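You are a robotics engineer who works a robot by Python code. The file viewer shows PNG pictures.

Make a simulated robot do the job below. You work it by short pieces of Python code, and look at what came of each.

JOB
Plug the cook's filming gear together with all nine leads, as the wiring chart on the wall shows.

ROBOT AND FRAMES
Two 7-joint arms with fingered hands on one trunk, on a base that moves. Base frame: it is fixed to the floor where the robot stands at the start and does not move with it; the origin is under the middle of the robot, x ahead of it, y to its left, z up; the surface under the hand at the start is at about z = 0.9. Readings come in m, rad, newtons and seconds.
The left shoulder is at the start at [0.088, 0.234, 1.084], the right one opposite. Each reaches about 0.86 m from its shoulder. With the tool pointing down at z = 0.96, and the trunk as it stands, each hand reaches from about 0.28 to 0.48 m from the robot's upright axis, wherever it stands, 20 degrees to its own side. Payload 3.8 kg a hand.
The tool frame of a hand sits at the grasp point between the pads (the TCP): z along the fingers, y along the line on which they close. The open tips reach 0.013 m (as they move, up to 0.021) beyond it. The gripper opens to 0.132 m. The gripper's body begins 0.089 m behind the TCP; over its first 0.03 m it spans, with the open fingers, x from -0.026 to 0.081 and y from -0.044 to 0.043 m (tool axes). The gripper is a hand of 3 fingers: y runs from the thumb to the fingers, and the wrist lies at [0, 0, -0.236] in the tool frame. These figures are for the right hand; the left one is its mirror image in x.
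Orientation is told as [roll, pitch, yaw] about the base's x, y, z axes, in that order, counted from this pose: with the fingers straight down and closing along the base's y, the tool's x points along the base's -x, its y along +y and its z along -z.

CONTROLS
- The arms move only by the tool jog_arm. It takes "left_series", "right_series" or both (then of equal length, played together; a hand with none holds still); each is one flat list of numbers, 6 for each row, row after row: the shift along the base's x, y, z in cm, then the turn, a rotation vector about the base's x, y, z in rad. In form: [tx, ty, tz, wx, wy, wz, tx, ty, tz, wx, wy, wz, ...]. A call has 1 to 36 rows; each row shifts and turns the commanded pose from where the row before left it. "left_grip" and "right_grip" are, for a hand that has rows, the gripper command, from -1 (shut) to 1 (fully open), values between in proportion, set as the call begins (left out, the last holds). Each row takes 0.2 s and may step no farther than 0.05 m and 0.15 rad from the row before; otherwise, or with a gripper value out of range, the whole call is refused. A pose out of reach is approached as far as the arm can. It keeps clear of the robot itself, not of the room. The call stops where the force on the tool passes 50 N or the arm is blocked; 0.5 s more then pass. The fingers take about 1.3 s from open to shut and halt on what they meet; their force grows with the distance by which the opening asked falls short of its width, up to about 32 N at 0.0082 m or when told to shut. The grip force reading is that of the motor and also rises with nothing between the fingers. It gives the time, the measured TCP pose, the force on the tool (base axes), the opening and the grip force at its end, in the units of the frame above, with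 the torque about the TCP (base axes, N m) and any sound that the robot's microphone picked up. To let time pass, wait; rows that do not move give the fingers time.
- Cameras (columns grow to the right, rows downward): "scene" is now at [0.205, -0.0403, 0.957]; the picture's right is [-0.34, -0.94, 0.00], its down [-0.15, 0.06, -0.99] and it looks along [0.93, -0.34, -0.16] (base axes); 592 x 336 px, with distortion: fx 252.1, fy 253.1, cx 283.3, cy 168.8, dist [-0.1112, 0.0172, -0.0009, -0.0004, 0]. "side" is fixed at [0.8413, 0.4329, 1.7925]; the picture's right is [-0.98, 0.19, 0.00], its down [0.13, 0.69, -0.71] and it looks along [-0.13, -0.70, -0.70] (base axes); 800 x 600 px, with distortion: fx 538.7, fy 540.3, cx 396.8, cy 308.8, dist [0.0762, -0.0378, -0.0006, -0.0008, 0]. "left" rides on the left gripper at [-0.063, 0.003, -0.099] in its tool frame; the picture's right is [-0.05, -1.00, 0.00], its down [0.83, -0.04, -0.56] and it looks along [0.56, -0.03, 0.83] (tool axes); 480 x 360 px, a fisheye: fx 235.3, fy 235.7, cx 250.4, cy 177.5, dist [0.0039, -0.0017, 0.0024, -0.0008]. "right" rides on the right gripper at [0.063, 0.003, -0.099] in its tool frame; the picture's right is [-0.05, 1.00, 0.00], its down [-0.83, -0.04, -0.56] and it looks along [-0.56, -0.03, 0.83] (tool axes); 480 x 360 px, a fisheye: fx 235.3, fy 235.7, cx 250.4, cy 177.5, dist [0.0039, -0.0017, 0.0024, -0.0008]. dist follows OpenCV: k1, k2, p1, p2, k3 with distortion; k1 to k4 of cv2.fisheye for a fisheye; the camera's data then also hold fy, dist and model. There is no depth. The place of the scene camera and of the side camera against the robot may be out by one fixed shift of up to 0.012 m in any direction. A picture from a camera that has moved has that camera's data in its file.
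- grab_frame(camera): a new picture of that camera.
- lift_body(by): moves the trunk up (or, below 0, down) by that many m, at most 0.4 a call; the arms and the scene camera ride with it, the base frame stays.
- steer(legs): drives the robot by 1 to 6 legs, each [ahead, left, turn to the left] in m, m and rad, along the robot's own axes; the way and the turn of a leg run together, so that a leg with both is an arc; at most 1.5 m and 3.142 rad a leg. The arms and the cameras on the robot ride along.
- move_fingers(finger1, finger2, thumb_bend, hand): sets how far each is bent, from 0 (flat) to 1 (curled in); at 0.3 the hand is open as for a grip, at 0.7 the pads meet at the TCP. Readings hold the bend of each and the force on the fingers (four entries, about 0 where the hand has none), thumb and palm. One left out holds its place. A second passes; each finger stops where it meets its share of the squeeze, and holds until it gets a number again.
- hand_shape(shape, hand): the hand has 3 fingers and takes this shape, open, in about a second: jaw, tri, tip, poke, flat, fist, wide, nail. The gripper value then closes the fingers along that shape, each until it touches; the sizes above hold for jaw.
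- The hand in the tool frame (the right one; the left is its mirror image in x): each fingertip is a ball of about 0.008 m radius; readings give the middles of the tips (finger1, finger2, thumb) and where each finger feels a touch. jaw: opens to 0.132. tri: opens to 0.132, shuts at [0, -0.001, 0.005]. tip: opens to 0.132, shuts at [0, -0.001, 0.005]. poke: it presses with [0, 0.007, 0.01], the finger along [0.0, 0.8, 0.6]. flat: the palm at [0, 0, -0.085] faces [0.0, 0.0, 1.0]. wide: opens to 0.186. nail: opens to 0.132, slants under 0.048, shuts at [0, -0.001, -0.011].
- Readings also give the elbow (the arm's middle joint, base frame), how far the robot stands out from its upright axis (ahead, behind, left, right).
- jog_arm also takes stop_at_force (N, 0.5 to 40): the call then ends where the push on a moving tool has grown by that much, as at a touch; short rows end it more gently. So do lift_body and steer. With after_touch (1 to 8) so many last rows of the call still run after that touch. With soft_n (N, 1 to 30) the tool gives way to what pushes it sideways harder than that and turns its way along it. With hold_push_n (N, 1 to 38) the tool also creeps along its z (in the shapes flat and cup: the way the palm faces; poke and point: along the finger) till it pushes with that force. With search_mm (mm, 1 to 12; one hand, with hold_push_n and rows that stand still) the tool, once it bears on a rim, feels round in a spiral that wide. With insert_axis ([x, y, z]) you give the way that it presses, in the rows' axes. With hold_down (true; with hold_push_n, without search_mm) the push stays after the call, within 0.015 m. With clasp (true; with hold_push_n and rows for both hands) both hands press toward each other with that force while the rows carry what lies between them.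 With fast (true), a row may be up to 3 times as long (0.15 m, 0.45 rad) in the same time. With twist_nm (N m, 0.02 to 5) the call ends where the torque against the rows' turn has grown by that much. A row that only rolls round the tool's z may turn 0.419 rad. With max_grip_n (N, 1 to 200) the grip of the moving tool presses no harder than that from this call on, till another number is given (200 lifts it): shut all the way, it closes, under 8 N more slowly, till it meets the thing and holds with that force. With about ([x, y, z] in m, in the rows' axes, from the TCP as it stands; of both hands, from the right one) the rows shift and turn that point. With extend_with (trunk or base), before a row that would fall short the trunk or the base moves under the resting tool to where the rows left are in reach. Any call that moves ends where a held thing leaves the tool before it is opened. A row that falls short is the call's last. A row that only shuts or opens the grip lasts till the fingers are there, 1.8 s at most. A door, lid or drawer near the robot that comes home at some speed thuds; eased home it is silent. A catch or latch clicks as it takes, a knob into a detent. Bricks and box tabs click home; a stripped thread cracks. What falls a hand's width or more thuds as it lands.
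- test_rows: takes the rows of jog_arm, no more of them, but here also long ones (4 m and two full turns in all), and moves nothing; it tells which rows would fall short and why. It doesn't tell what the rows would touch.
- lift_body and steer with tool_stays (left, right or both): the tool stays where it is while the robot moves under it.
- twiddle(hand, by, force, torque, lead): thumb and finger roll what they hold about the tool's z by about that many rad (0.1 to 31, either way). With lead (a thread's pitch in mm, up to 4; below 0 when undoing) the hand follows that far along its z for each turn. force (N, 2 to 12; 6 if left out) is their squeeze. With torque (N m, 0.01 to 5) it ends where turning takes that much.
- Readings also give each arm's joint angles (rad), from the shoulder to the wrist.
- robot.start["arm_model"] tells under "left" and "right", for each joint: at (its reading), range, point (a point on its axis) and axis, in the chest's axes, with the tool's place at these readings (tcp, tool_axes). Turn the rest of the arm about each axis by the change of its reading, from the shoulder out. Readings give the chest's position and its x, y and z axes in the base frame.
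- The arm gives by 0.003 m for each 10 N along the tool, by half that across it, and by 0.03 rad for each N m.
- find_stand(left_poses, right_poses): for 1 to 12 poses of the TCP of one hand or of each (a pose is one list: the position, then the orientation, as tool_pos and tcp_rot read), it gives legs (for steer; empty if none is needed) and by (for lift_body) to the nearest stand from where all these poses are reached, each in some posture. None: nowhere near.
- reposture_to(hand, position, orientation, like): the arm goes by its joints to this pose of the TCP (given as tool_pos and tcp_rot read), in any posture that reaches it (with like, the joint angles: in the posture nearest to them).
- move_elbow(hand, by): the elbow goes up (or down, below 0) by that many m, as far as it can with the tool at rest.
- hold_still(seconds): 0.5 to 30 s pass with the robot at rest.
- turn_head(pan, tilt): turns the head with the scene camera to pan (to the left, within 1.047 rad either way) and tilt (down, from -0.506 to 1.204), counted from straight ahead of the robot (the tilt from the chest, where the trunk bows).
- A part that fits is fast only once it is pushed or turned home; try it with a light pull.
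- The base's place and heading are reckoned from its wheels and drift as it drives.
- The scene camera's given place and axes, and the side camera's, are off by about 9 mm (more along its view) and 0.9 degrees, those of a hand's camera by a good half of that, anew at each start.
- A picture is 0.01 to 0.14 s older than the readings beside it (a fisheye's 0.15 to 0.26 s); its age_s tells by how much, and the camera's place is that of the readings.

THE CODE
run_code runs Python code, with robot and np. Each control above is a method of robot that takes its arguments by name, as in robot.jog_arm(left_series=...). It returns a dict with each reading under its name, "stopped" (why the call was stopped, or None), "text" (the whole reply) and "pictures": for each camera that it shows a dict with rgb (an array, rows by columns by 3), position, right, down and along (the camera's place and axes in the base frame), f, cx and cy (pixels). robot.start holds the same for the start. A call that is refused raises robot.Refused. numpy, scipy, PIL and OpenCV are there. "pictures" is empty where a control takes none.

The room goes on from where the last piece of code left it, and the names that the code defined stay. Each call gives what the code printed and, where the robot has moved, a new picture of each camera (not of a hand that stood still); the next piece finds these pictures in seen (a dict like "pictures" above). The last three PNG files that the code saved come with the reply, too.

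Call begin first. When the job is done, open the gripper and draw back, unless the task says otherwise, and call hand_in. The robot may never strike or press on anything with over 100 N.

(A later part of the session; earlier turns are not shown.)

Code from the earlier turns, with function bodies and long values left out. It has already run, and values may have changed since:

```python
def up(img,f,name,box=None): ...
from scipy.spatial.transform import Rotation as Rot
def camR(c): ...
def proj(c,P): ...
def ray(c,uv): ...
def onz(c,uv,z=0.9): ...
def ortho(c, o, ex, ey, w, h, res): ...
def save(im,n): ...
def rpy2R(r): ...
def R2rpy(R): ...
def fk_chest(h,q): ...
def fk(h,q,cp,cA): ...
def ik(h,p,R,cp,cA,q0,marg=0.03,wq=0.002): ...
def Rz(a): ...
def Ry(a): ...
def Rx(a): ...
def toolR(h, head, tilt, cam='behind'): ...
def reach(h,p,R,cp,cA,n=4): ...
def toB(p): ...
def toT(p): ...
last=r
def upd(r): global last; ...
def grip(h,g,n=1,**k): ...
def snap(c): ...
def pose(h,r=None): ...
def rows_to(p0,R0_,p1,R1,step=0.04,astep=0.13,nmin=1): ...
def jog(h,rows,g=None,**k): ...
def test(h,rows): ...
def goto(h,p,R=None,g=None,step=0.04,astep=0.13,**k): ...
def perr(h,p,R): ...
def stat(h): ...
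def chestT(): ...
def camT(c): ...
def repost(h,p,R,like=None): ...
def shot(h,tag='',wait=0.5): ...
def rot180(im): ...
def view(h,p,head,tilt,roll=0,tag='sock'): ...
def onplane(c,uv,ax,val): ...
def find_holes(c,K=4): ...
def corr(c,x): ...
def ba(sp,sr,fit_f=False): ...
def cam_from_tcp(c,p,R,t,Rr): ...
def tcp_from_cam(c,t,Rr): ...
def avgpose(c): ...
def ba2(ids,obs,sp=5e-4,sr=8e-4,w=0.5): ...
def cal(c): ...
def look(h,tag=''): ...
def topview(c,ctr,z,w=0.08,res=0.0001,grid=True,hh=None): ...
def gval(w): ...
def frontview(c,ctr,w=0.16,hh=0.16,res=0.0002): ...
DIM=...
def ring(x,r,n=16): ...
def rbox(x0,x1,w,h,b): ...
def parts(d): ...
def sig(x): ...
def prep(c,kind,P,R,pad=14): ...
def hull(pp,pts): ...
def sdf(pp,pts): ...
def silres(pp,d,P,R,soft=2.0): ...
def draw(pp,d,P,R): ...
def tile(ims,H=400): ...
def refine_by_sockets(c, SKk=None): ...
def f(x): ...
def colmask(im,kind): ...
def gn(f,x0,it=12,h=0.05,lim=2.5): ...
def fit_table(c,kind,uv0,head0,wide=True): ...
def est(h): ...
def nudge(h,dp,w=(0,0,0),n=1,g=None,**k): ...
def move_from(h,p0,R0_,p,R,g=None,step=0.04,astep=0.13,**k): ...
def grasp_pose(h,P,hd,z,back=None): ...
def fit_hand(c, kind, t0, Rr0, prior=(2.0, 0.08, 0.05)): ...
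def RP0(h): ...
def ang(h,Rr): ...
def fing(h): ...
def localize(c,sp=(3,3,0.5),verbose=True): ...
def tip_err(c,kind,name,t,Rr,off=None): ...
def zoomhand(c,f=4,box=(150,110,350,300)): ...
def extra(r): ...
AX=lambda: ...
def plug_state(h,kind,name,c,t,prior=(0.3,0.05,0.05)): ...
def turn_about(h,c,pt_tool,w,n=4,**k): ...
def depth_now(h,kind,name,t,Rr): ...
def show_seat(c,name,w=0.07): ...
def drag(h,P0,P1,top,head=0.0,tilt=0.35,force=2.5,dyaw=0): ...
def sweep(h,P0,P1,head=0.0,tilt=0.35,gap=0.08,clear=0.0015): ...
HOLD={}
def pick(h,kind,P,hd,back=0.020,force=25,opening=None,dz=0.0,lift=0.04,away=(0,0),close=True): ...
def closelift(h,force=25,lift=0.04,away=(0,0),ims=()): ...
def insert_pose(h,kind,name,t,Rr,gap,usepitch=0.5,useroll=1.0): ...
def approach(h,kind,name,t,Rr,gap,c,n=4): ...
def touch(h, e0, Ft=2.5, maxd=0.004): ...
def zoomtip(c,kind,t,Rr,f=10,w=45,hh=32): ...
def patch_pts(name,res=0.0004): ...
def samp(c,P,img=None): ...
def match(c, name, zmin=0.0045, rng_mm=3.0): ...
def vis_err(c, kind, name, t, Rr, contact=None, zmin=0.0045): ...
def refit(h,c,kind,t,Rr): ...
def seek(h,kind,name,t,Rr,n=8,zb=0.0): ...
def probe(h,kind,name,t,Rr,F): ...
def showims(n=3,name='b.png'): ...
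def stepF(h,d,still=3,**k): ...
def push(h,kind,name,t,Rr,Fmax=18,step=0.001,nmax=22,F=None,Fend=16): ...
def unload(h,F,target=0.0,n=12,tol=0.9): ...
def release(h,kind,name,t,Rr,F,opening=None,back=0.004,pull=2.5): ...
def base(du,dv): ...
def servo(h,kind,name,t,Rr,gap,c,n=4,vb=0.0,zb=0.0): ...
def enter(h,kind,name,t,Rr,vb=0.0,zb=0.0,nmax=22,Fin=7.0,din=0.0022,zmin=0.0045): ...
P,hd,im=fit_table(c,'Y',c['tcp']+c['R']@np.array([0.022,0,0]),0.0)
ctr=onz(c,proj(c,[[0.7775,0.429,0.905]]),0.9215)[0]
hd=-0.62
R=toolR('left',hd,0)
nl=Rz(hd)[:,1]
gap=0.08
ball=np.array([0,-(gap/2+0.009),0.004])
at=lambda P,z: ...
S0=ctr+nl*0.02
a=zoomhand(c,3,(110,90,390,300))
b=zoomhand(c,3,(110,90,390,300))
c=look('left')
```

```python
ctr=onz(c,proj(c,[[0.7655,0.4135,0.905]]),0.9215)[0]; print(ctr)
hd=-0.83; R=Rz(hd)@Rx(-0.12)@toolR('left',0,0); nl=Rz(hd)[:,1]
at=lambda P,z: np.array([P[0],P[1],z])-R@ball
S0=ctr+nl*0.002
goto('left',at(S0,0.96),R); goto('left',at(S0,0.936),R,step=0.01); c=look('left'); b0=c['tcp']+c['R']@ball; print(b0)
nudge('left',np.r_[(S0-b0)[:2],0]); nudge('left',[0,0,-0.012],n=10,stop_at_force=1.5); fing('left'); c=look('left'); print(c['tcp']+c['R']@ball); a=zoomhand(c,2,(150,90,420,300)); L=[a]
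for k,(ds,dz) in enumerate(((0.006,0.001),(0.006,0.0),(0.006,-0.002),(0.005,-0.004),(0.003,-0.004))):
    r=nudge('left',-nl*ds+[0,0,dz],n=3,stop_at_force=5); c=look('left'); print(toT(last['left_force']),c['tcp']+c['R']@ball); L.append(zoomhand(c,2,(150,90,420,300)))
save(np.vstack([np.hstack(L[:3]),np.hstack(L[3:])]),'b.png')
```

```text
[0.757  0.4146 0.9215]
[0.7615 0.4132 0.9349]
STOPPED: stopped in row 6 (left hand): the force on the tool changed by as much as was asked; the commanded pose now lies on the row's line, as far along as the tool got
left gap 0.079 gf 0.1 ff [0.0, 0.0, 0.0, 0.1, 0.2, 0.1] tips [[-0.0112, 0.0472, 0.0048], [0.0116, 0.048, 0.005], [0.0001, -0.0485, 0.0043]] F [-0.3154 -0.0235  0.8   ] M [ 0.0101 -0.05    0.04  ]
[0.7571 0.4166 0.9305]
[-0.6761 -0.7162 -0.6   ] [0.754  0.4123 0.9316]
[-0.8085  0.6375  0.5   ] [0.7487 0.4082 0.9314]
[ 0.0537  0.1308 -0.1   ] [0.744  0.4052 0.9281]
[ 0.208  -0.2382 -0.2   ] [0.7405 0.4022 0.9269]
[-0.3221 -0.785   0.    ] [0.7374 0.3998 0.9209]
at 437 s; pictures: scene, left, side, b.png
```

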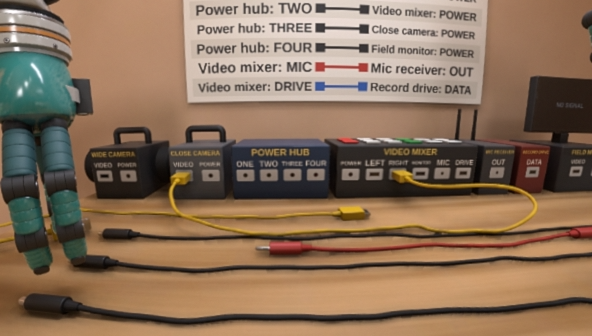

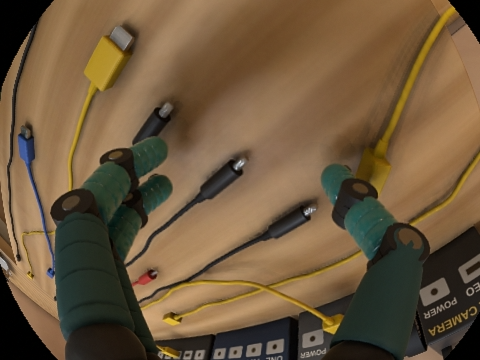

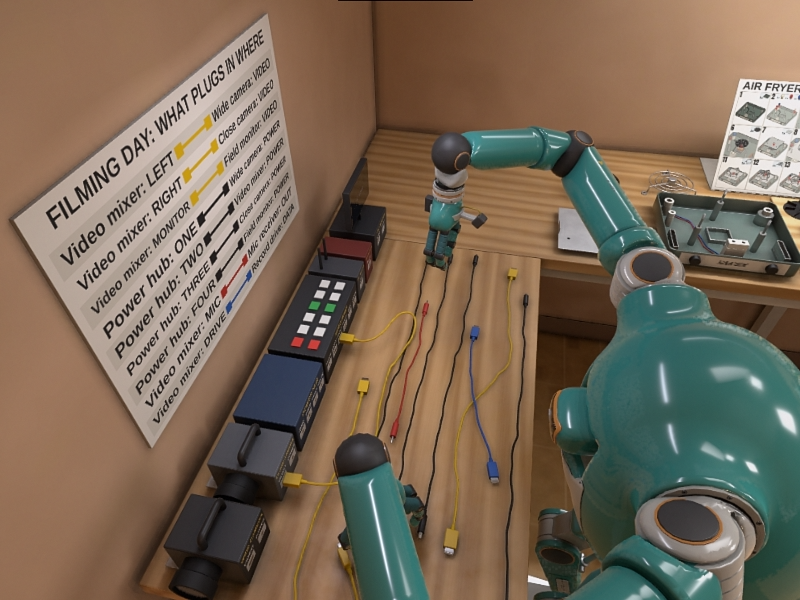

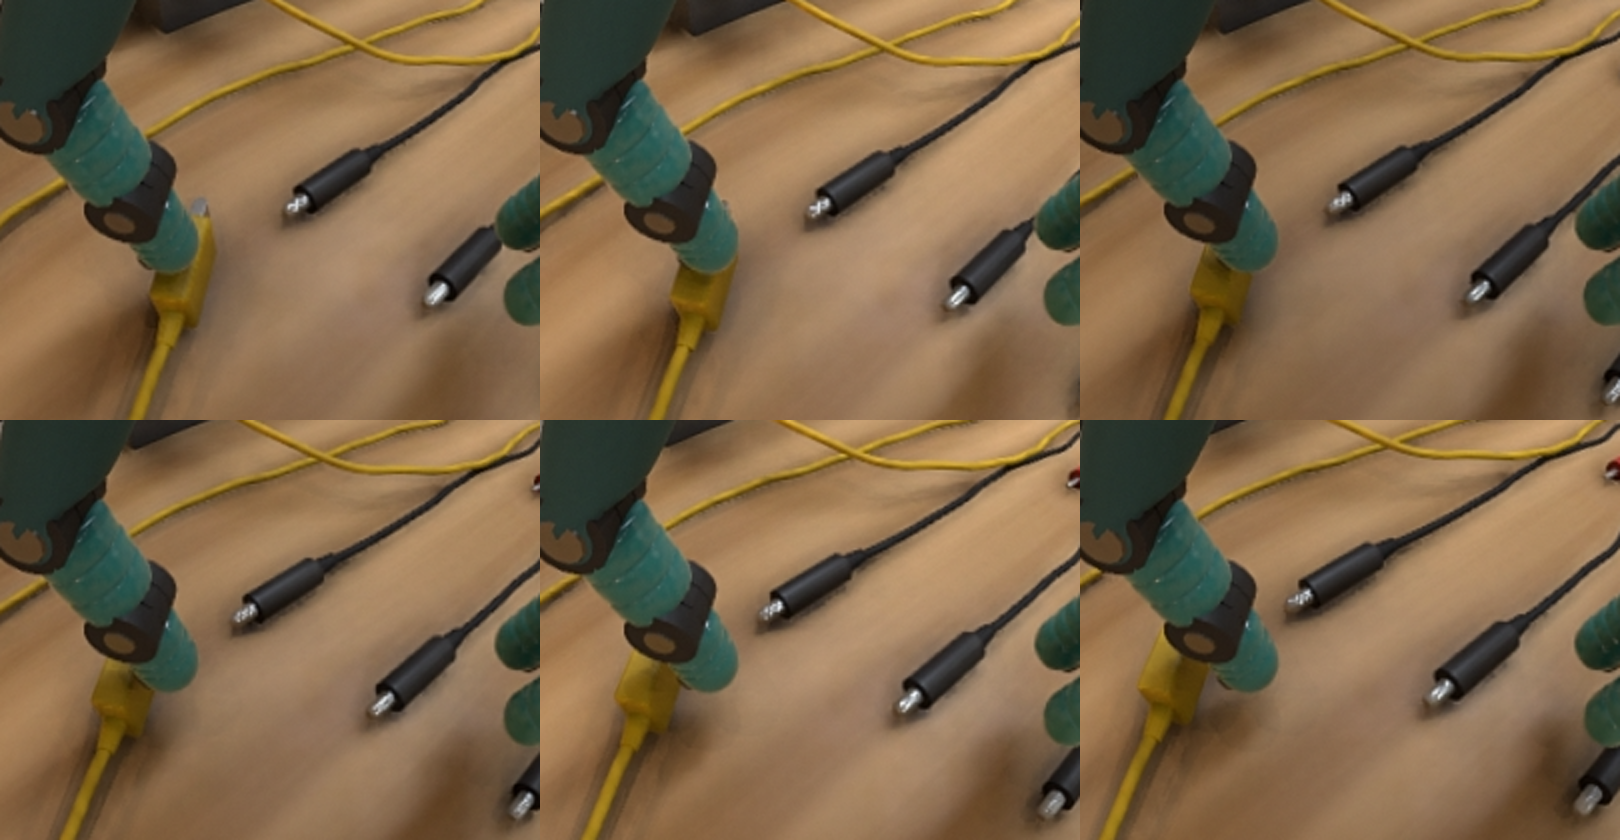

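```python
nudge('left',[0,0,0.018],n=3); goto('left',at(S0,0.938),R,step=0.01); c=look('left'); b0=c['tcp']+c['R']@ball
nudge('left',np.r_[(S0-b0)[:2],-0.006],n=3)
r=jog('left',[[0]*6]*10,hold_push_n=3); fing('left'); c=look('left'); print(c['tcp']+c['R']@ball); L=[zoomhand(c,2,(150,90,420,300))]
for k in range(5):
    r=nudge('left',-nl*0.005,n=8,hold_push_n=3); c=look('left'); b=c['tcp']+c['R']@ball; print(toT(last['left_force']),b); L.append(zoomhand(c,2,(150,90,420,300)))
    if b[2]<0.9195: break
while len(L)<6: L.append(L[0]*0)
save(np.vstack([np.hstack(L[:3]),np.hstack(L[3:])]),'b.png')
```

```text
left gap 0.0791 gf 0.0 ff [0.0, 0.0, 0.1, 0.0, 2.9, 0.0] tips [[-0.0112, 0.0472, 0.0048], [0.0116, 0.048, 0.005], [0.0001, -0.0485, 0.0043]] F [0.1913 0.8387 2.9   ] M [ 0.0755 -0.0768 -0.04  ]
[0.7583 0.4171 0.9291]
[0.9528 0.8319 4.2   ] [0.7546 0.4151 0.9302]
[0.1376 0.7079 3.3   ] [0.7503 0.4121 0.9314]
[-0.8387  0.1913  3.    ] [0.747  0.408  0.9311]
[-1.154   0.1678  1.3   ] [0.7427 0.4046 0.9305]
[ 0.416  -0.4764 -0.4   ] [0.7378 0.4006 0.9238]
at 456 s; pictures: scene, side, b.png
```

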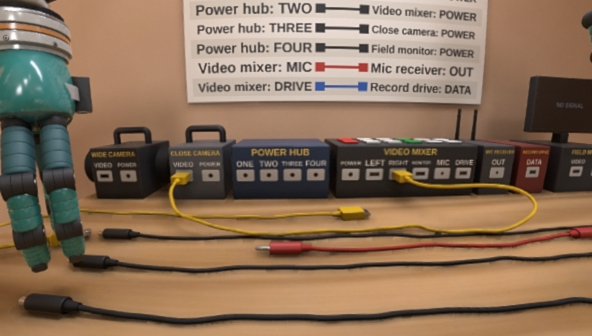

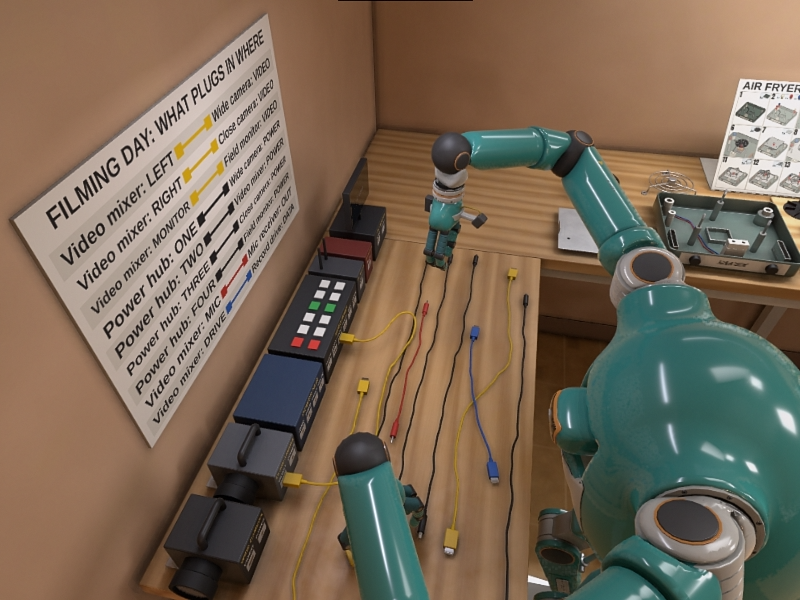

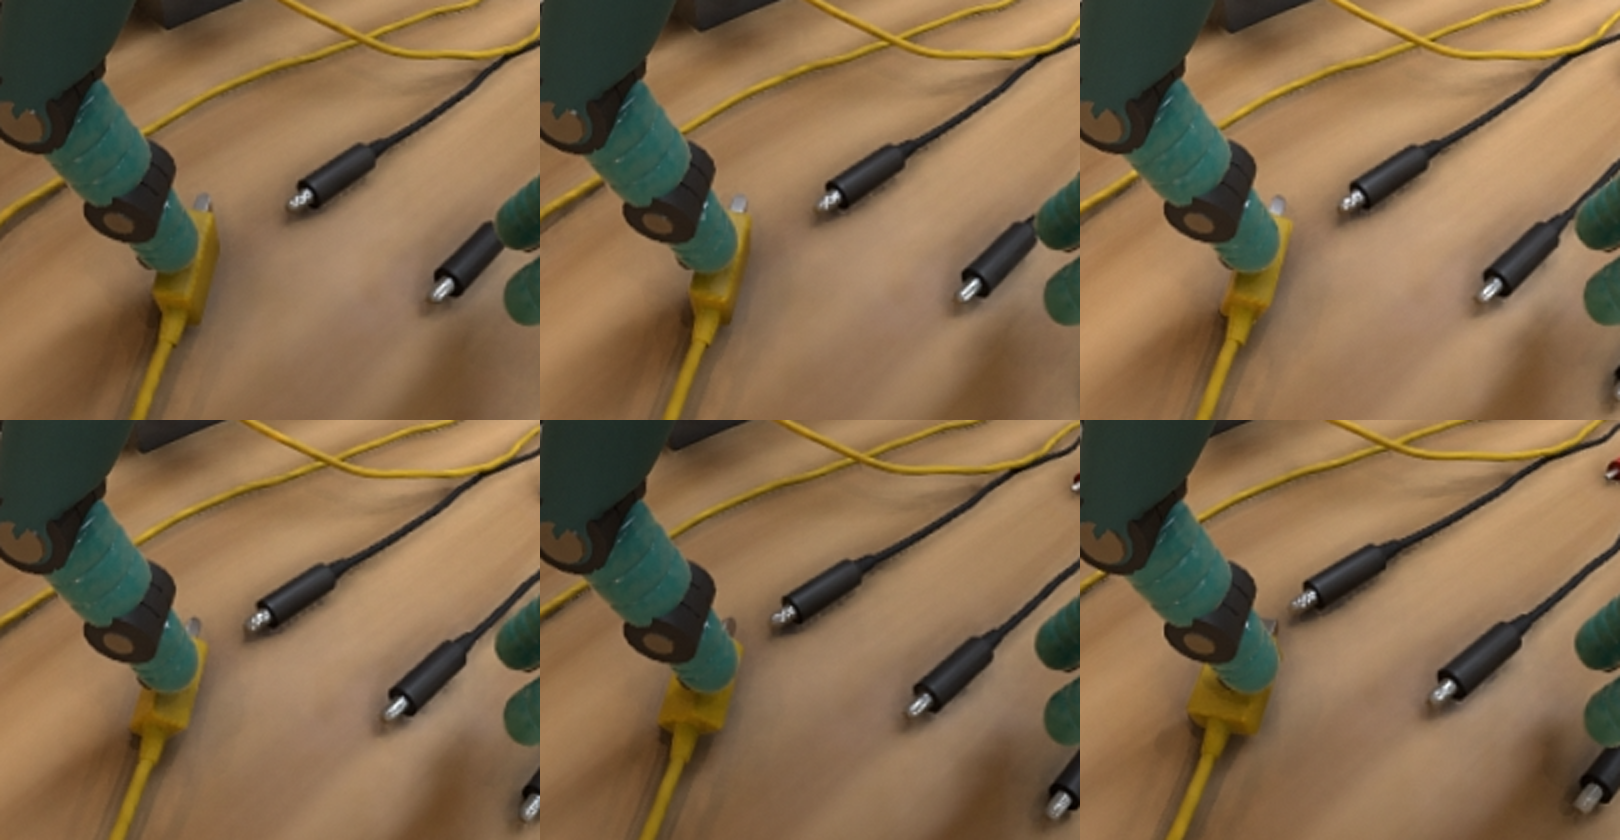

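```python
r=nudge('left',nl*0.002,n=8,hold_push_n=2.5); c=look('left'); print(toT(last['left_force']),c['tcp']+c['R']@ball); a=zoomhand(c,3,(150,90,420,300))
upd(robot.hold_still(seconds=2)); nudge('left',[0,0,0.04],n=10); upd(robot.hold_still(seconds=1))
goto('left',[0.745,0.415,0.97],toolR('left',hd,0),g=gval(0.05)); c=look('left')
save(a,'b.png'); save(topview(c,[0.76,0.42],0.905,0.19,0.00025),'a.png')
```

```text
[ 0.1241 -0.8152  2.7   ] [0.7396 0.4011 0.9223]
at 465 s; pictures: scene, left, side, b.png, a.png
```

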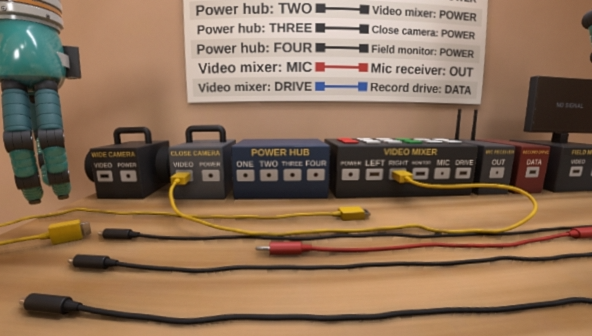

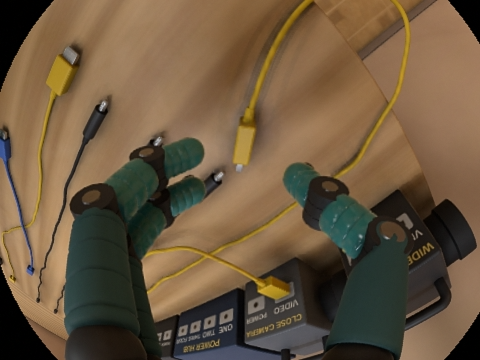

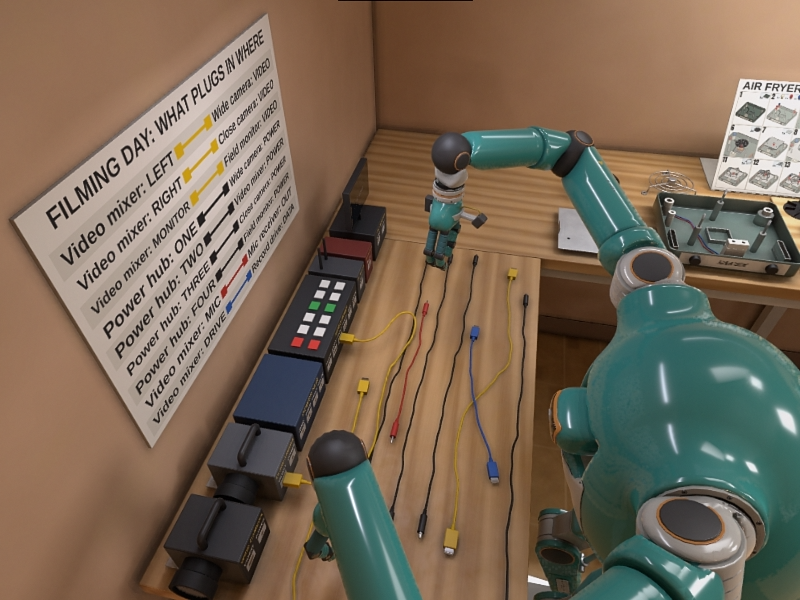

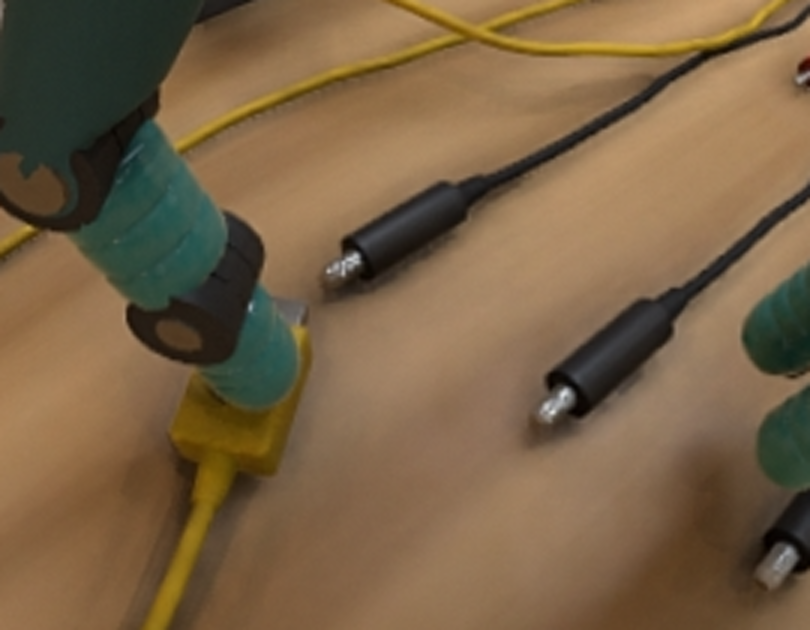

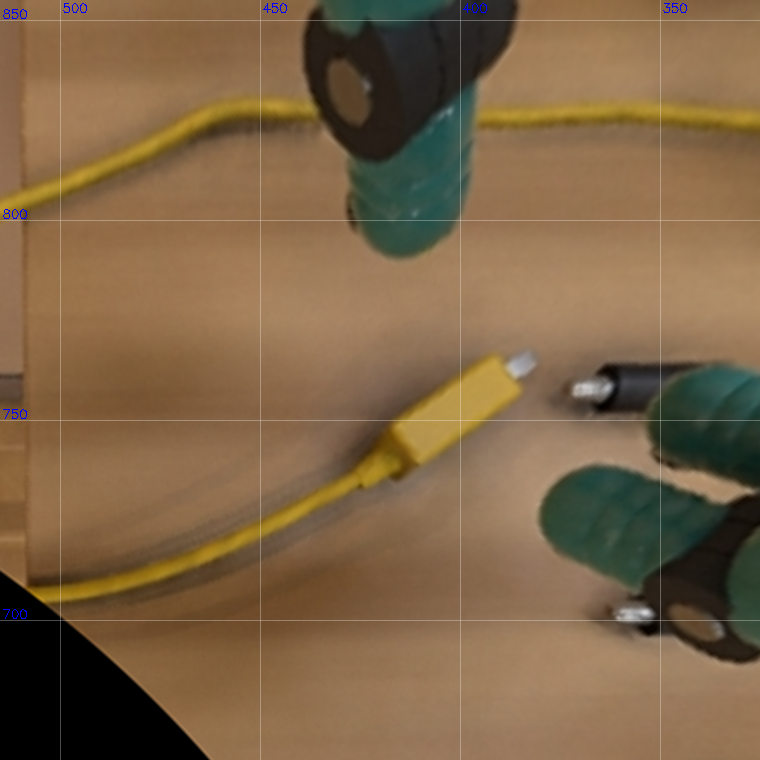

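```python
goto('left',[0.72,0.50,1.08],toolR('left',0,0))
goto('right',[0.78,-0.05,1.05],toolR('right',-np.pi/2,0),g=gval(0.05)); goto('right',[0.80,0.08,1.0],step=0.02); stat('right')
c=look('right'); save(topview(c,[0.81,0.07],0.905,0.2,0.00025),'a.png')
```

```text
right p [0.7985 0.0809 0.9993] z-axis [-0.007 -0.001 -1.   ] x-axis [-0.0048  1.     -0.001 ] F [-0.1845 -0.0771 -0.2   ] gap 0.0489 q [1.871, 0.82, -1.241, 1.489, 1.703, -1.665, 1.082]
at 472 s; pictures: scene, right, left, side, a.png
```

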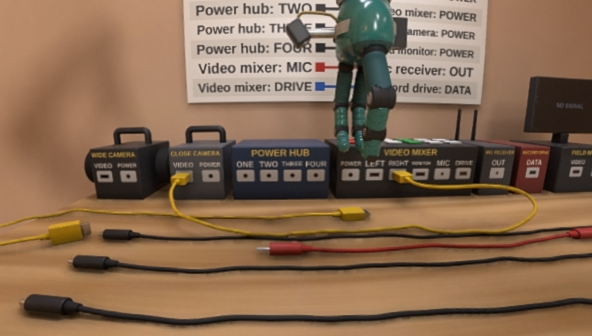

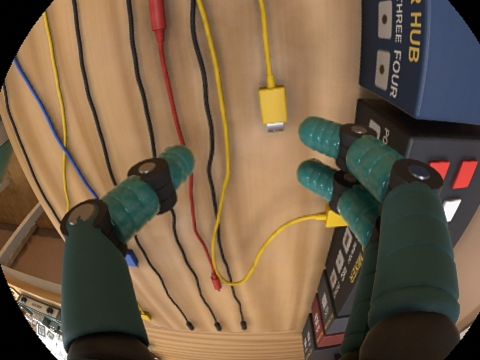

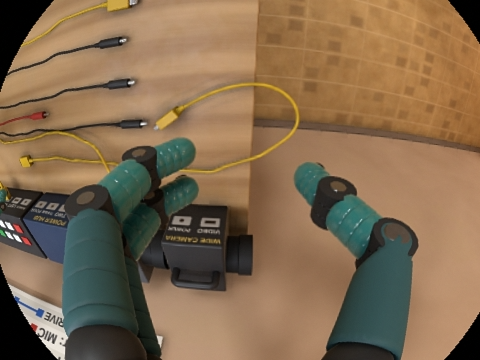

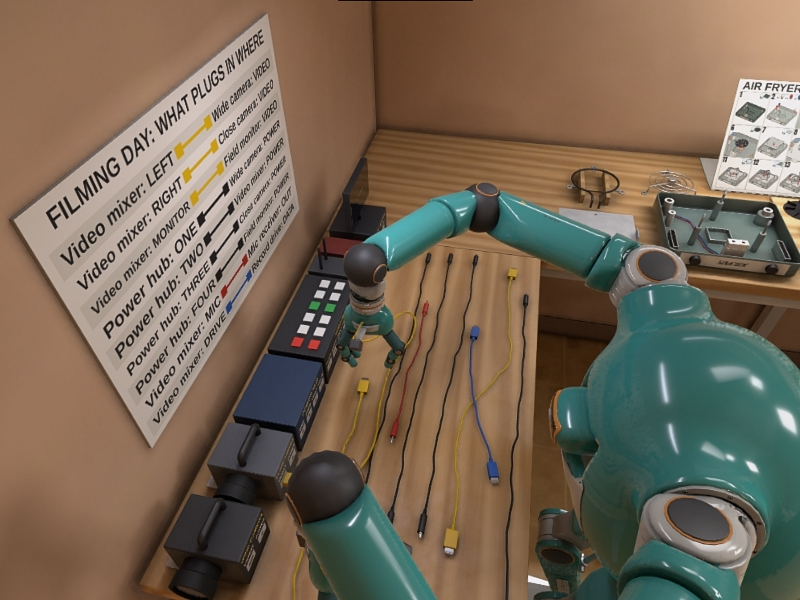

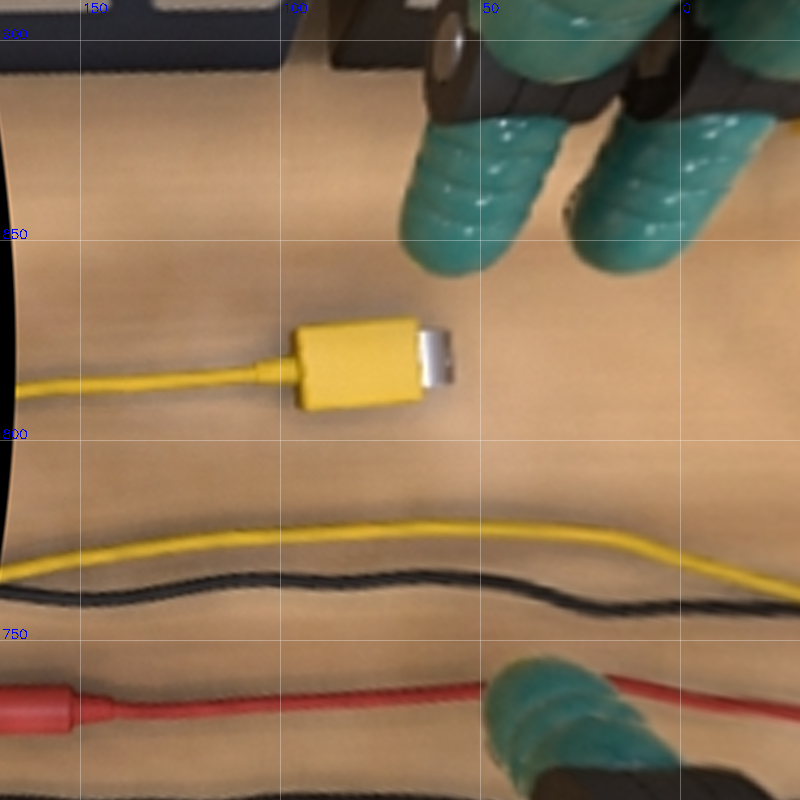

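```python
def pick(h,kind,P,hd,back=0.0225,force=16,opening=None,press=3.0,lift=0.04,away=(0,0),close=True):
    d=DIM[kind]; opening=opening or d['W']+0.009
    p,R=grasp_pose(h,P,hd,0.95,back); goto(h,p,R,g=gval(opening),step=0.02); c=look(h)
    P,hd,im0=fit_table(c,kind,P,hd,True)
    p,R=grasp_pose(h,P,hd,0.923,back); move_from(h,c['tcp'],c['R'],p,R,step=0.01,stop_at_force=4); c=look(h)
    for i in range(4):
        P,hd,im1=fit_table(c,kind,P,hd,False)
        p,R=grasp_pose(h,P,hd,0.919,back); e=p-c['tcp']; print('pre err',e*1000)
        if i>0 and abs(e[:2]).max()<0.0007: break
        move_from(h,c['tcp'],c['R'],p,R,step=0.004); c=look(h)
    F0=stepF(h,[0,0,0]); z=c['tcp'][2]
    for i in range(14):
        F=stepF(h,[0,0,-0.0015 if z>0.917 else -0.0008]); z=pose(h)[0][2]
        if F[2]-F0[2]>press: break
    c=look(h); P,hd,im1=fit_table(c,kind,P,hd,False); t0=c['R'].T@(P-c['tcp']); print('down at',c['tcp'],'t0',t0*1000,'yaw',ang(h,c['R'].T@Rz(hd))); fing(h)
    HOLD[h]=dict(kind=kind,t0=t0,t=t0,Rr=RP0(h))
    if not close or c['tcp'][2]>0.9158 or abs(t0[1])>0.003:
        print('NOT CLOSING'); save(tile([zoomhand(c),im0,im1],600),'a.png'); return False
    return closelift(h,force,lift,away,[im1])
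P,hd,im=fit_table(c,'Y',[0.820,0.065],-1.48); print(P,hd)
pick('right','Y',P,hd,opening=0.028,away=(-0.008,0))
```

```text
[0.82   0.0679 0.906 ] -1.4831454544849207
pre err [-0.1353  0.8518 -4.7269]
pre err [-0.0139 -0.5379  0.0142]
down at [0.8167 0.0902 0.9147] t0 [-23.3789   0.8243   8.7597] yaw [-0.0008  0.0015 -0.0035]
right gap 0.029 gf 0.0 ff [3.0, 0.0, 0.0, 0.0, 1.4, 0.0] tips [[0.012, 0.022, 0.0051], [-0.0128, 0.0223, 0.0054], [0.0, -0.0223, 0.0042]] F [-0.6828 -1.4777  4.5   ] M [ 0.0393 -0.0161  0.    ]
right gap 0.0164 gf 0.0 ff [0.2, 0.8, 0.0, 0.0, 6.9, 0.0] tips [[0.012, 0.0153, 0.0045], [-0.0122, 0.017, 0.005], [0.0004, -0.018, 0.005]] F [-1.5768 -0.1173  6.3   ] M [-0.0225  0.1315  0.04  ]
right gap 0.014 gf 16.0 ff [4.9, 7.9, 0.0, 0.1, 13.4, 0.0] tips [[0.0117, 0.0111, 0.0048], [-0.0122, 0.017, 0.005], [0.0002, -0.0149, 0.0028]] F [-0.4613 -0.1929  0.4   ] M [0.   0.   0.02]
inhand [-24.1934  -1.4367   8.61  ] [-0.0502 -0.0123 -0.1317]
at 488 s; pictures: scene, right, side, a.png
```

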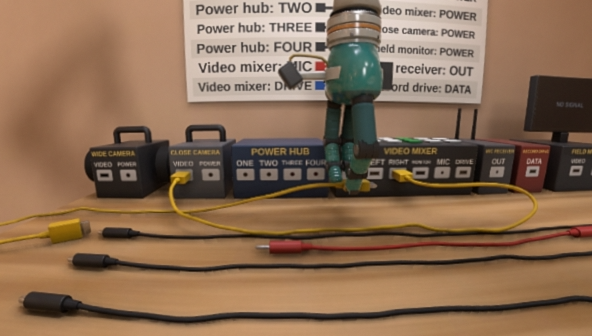

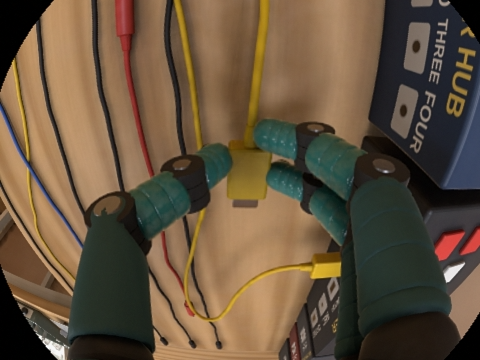

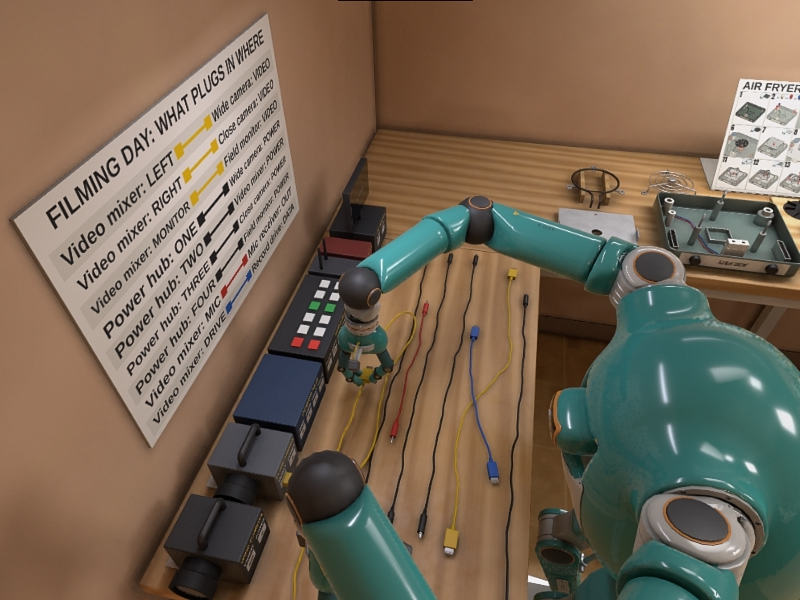

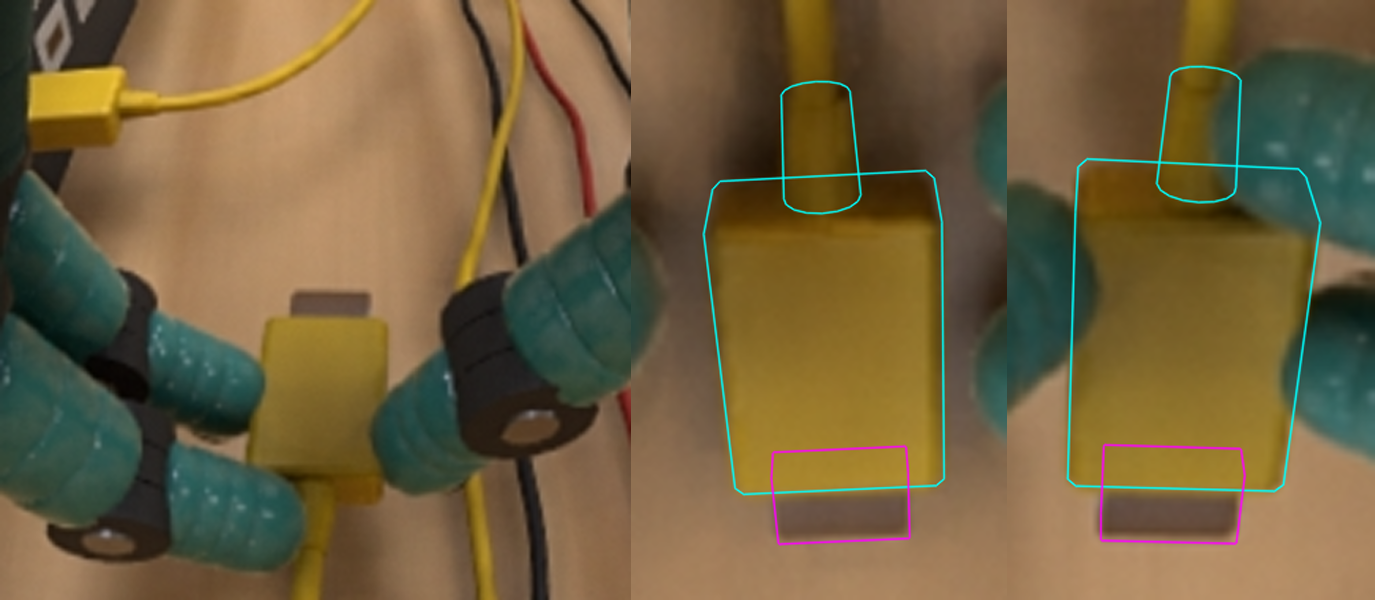

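```python
L=[]
R=pose('right')[1]
for p in ([0.79,0.02,0.985],[0.775,-0.05,0.99],[0.77,-0.11,0.99]):
    goto('right',p,R,step=0.012,stop_at_force=4); c=look('left'); L.append(topview(c,[0.76,0.44],0.905,0.3,0.0005))
fing('right'); save(np.hstack(L),'a.png')
```

```text
right gap 0.0139 gf 16.1 ff [4.7, 7.9, 0.0, 0.1, 13.4, 0.1] tips [[0.0117, 0.0111, 0.0048], [-0.0122, 0.017, 0.005], [0.0002, -0.0149, 0.0028]] F [0.3993 0.6005 0.5   ] M [ 0.0185  0.0077 -0.03  ]
at 499 s; pictures: scene, right, side, a.png
```

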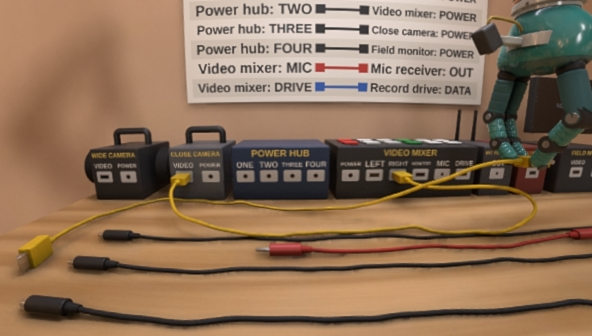

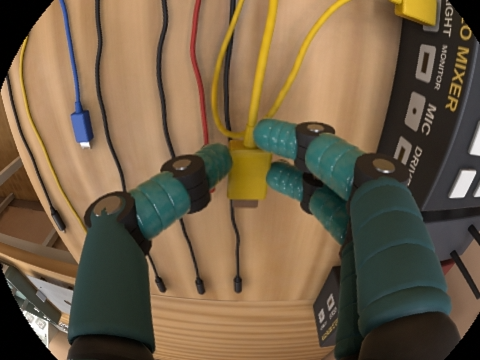

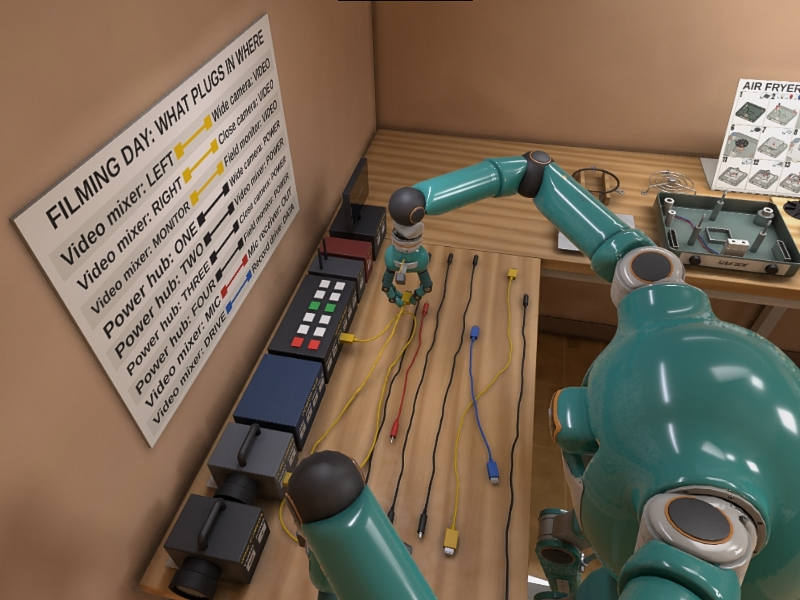

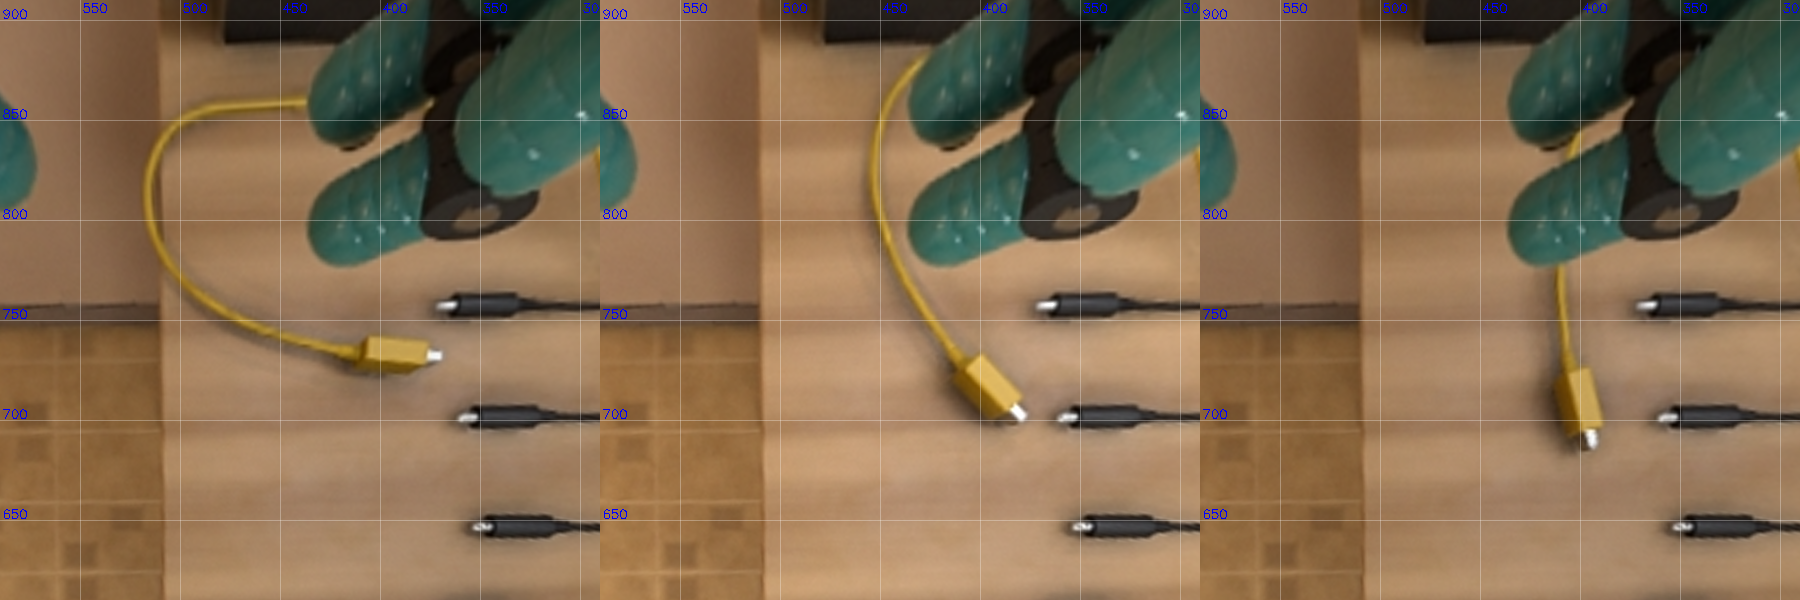

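```python
goto('right',[0.75,-0.11,1.02],R,step=0.012)
p0,R0r=pose('right'); axr=Rz(-np.pi/2)[:,0]; L=[]
for a_ in (0.5,1.0):
    Rn=Rot.from_rotvec(axr*a_).as_matrix()@R0r
    print(test('right',rows_to(*pose('right'),p0,Rn))['text'][:200])
print(test('right',rows_to(*pose('right'),p0,Rot.from_rotvec(-axr*1.0).as_matrix()@R0r))['text'][:300])
print(Rot.from_rotvec(axr*1.0).as_matrix()@R0r[:,2])
```

```text
every row is in reach
right fingertips at the last pose, as now bent (base frame): [[0.666, -0.383, 1.023], [0.663, -0.407, 1.025], [0.639, -0.387, 1.011]]
right hand would fall short: row 8 (row 8: joint 4 at its end (1 is at the shoulder); short by 0.001 m and 0.105 rad; another posture of the arm reaches the last pose; with extend_with the robot looks
right hand would fall short: row 7, 8 (row 7: joint 6 at its end (1 is at the shoulder); short by 0.0 m and 0.087 rad; no clear posture reaches the last pose from here; it does with the base 0.1 m ahead and 0.0 to the left; it does with the tool turned by [0.07, -0.401, -0.332] rad about the base ax
[ 0.8438 -0.0026 -0.5367]
at 500 s; pictures: scene, right, side
```

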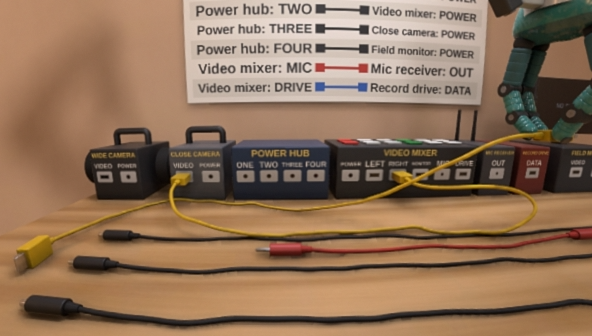

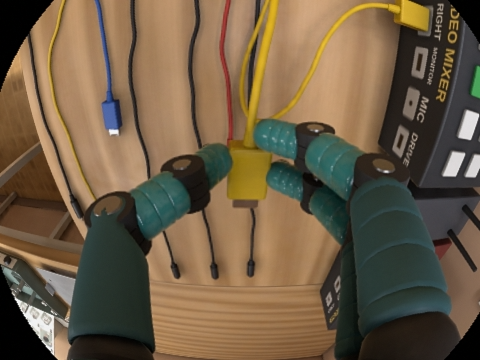

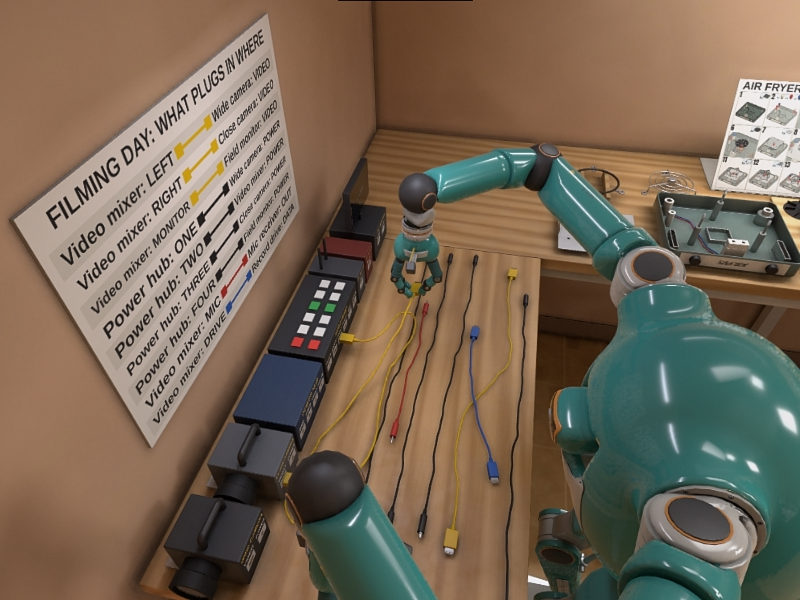

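```python
goto('left',[0.70,0.43,1.0],toolR('left',0,0),g=1.0)
L=[topview(look('left'),[0.76,0.41],0.905,0.2,0.0004)]
for a_ in (0.45,0.85):
    goto('right',p0,Rot.from_rotvec(axr*a_).as_matrix()@R0r,astep=0.08); upd(robot.hold_still(seconds=1)); L.append(topview(look('left'),[0.76,0.41],0.905,0.2,0.0004))
save(np.hstack(L),'a.png'); fing('right')
```

```text
right gap 0.014 gf 15.7 ff [4.4, 8.1, 0.1, 0.0, 13.6, 0.1] tips [[0.0122, 0.0111, 0.005], [-0.0122, 0.017, 0.005], [0.0002, -0.0149, 0.0028]] F [-0.0083  0.5385 -0.5   ] M [0.0161 0.0393 0.03  ]
at 509 s; pictures: scene, right, left, side, a.png
```

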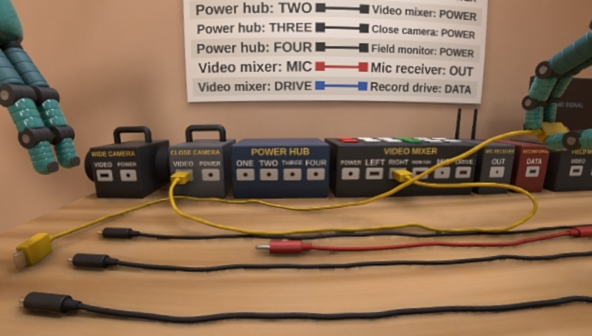

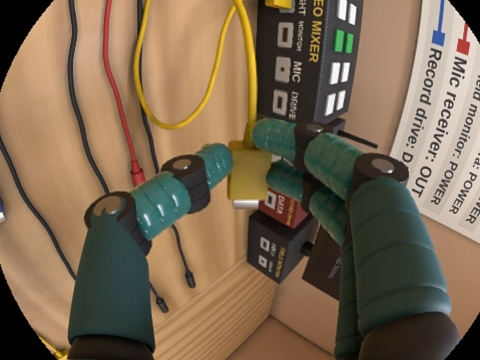

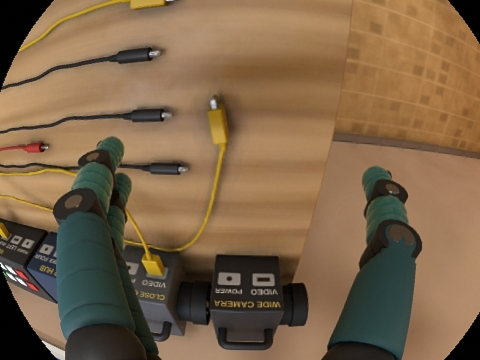

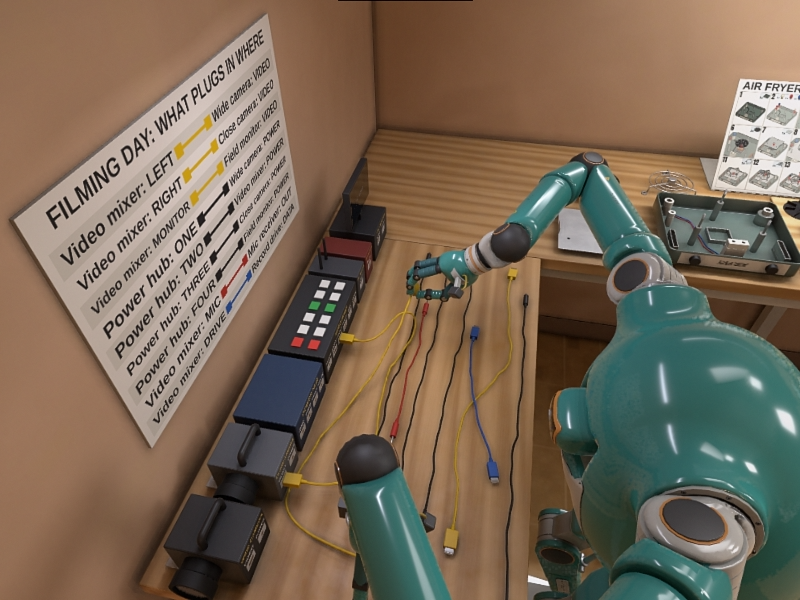

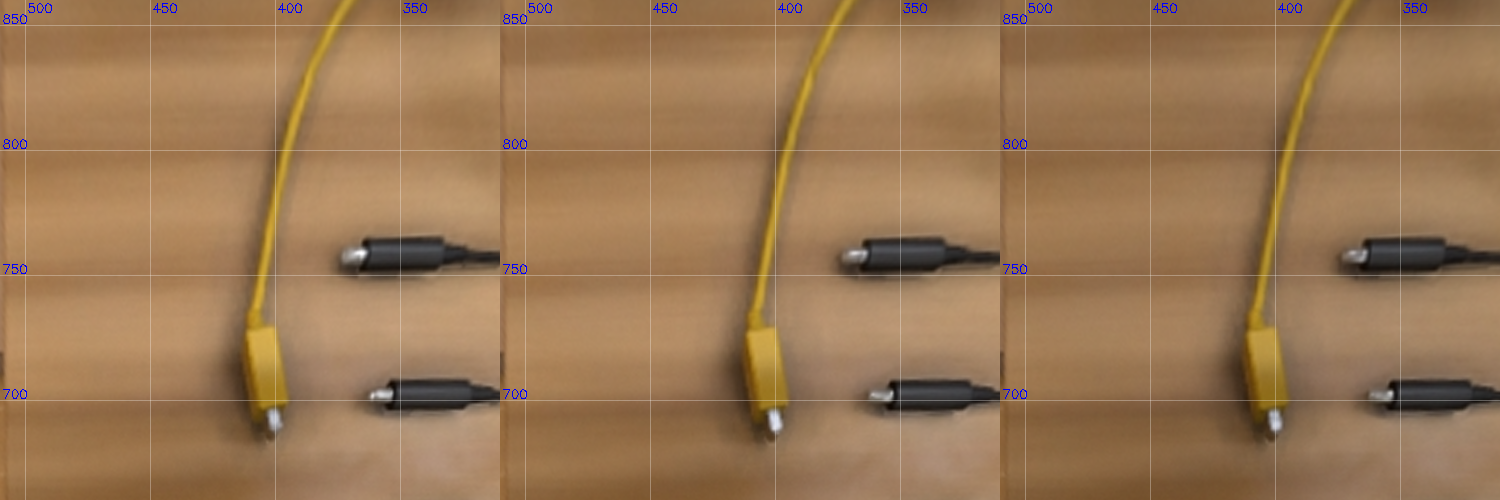

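```python
goto('right',p0,R0r,astep=0.08)
c=look('left')
def fit_pose(c,kind,P,Rp,free=(0,1,5),pad=14):
    d=DIM[kind]
    for soft,pd in((8,22),(2,12)):
        pp=prep(c,kind,P,Rp,pd)
        def f(y):
            x=np.zeros(6); x[list(free)]=y
            f.R=Rz(x[5]*0.05)@Rp@Rot.from_rotvec([x[3]*0.05,x[4]*0.05,0]).as_matrix(); f.P=P+x[:3]*1e-3+0.015*(f.R-Rp)[:,0]
            return silres(pp,d,f.P,f.R,soft)
        gn(f,np.zeros(len(free)),20); P=f.P; Rp=f.R
    return P,Rp,draw(pp,d,P,Rp)
P,Rp,im0=fit_pose(c,'Y',np.array([0.695,0.402,0.911]),Rz(np.pi+0.12)@Rx(np.pi/2)); hd=np.arctan2(Rp[1,0],Rp[0,0])%(2*np.pi); print(P,hd)
goto('left',[0.71,0.42,1.0],toolR('left',np.pi/2,0),g=gval(0.026))
p,R=grasp_pose('left',P,hd,0.96,0.015); print(test('left',rows_to(*pose('left'),p,R))['text'][:200])
goto('left',p,R); c=look('left'); stat('left')
P,Rp,im1=fit_pose(c,'Y',P,Rp); hd=np.arctan2(Rp[1,0],Rp[0,0])%(2*np.pi); print(P,hd)
save(tile([zoomhand(c),im0,im1],600),'a.png')
```

```text
[0.6939 0.403  0.911 ] 3.300775282295219
every row is in reach
left fingertips at the last pose, as now bent (base frame): [[0.826, 0.118, 0.955], [0.803, 0.123, 0.955], [0.804, 0.079, 0.956]]
left p [0.7083 0.4043 0.9597] z-axis [ 0.0067 -0.004  -1.    ] x-axis [-0.9886 -0.1504 -0.006 ] F [-0.4545  0.5687 -0.6   ] gap 0.0264 q [1.749, 1.36, -1.323, 2.032, 1.733, -1.477, 2.78]
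[0.694  0.4035 0.911 ] 3.3021975603916243
at 519 s; pictures: scene, right, left, side, a.png
```

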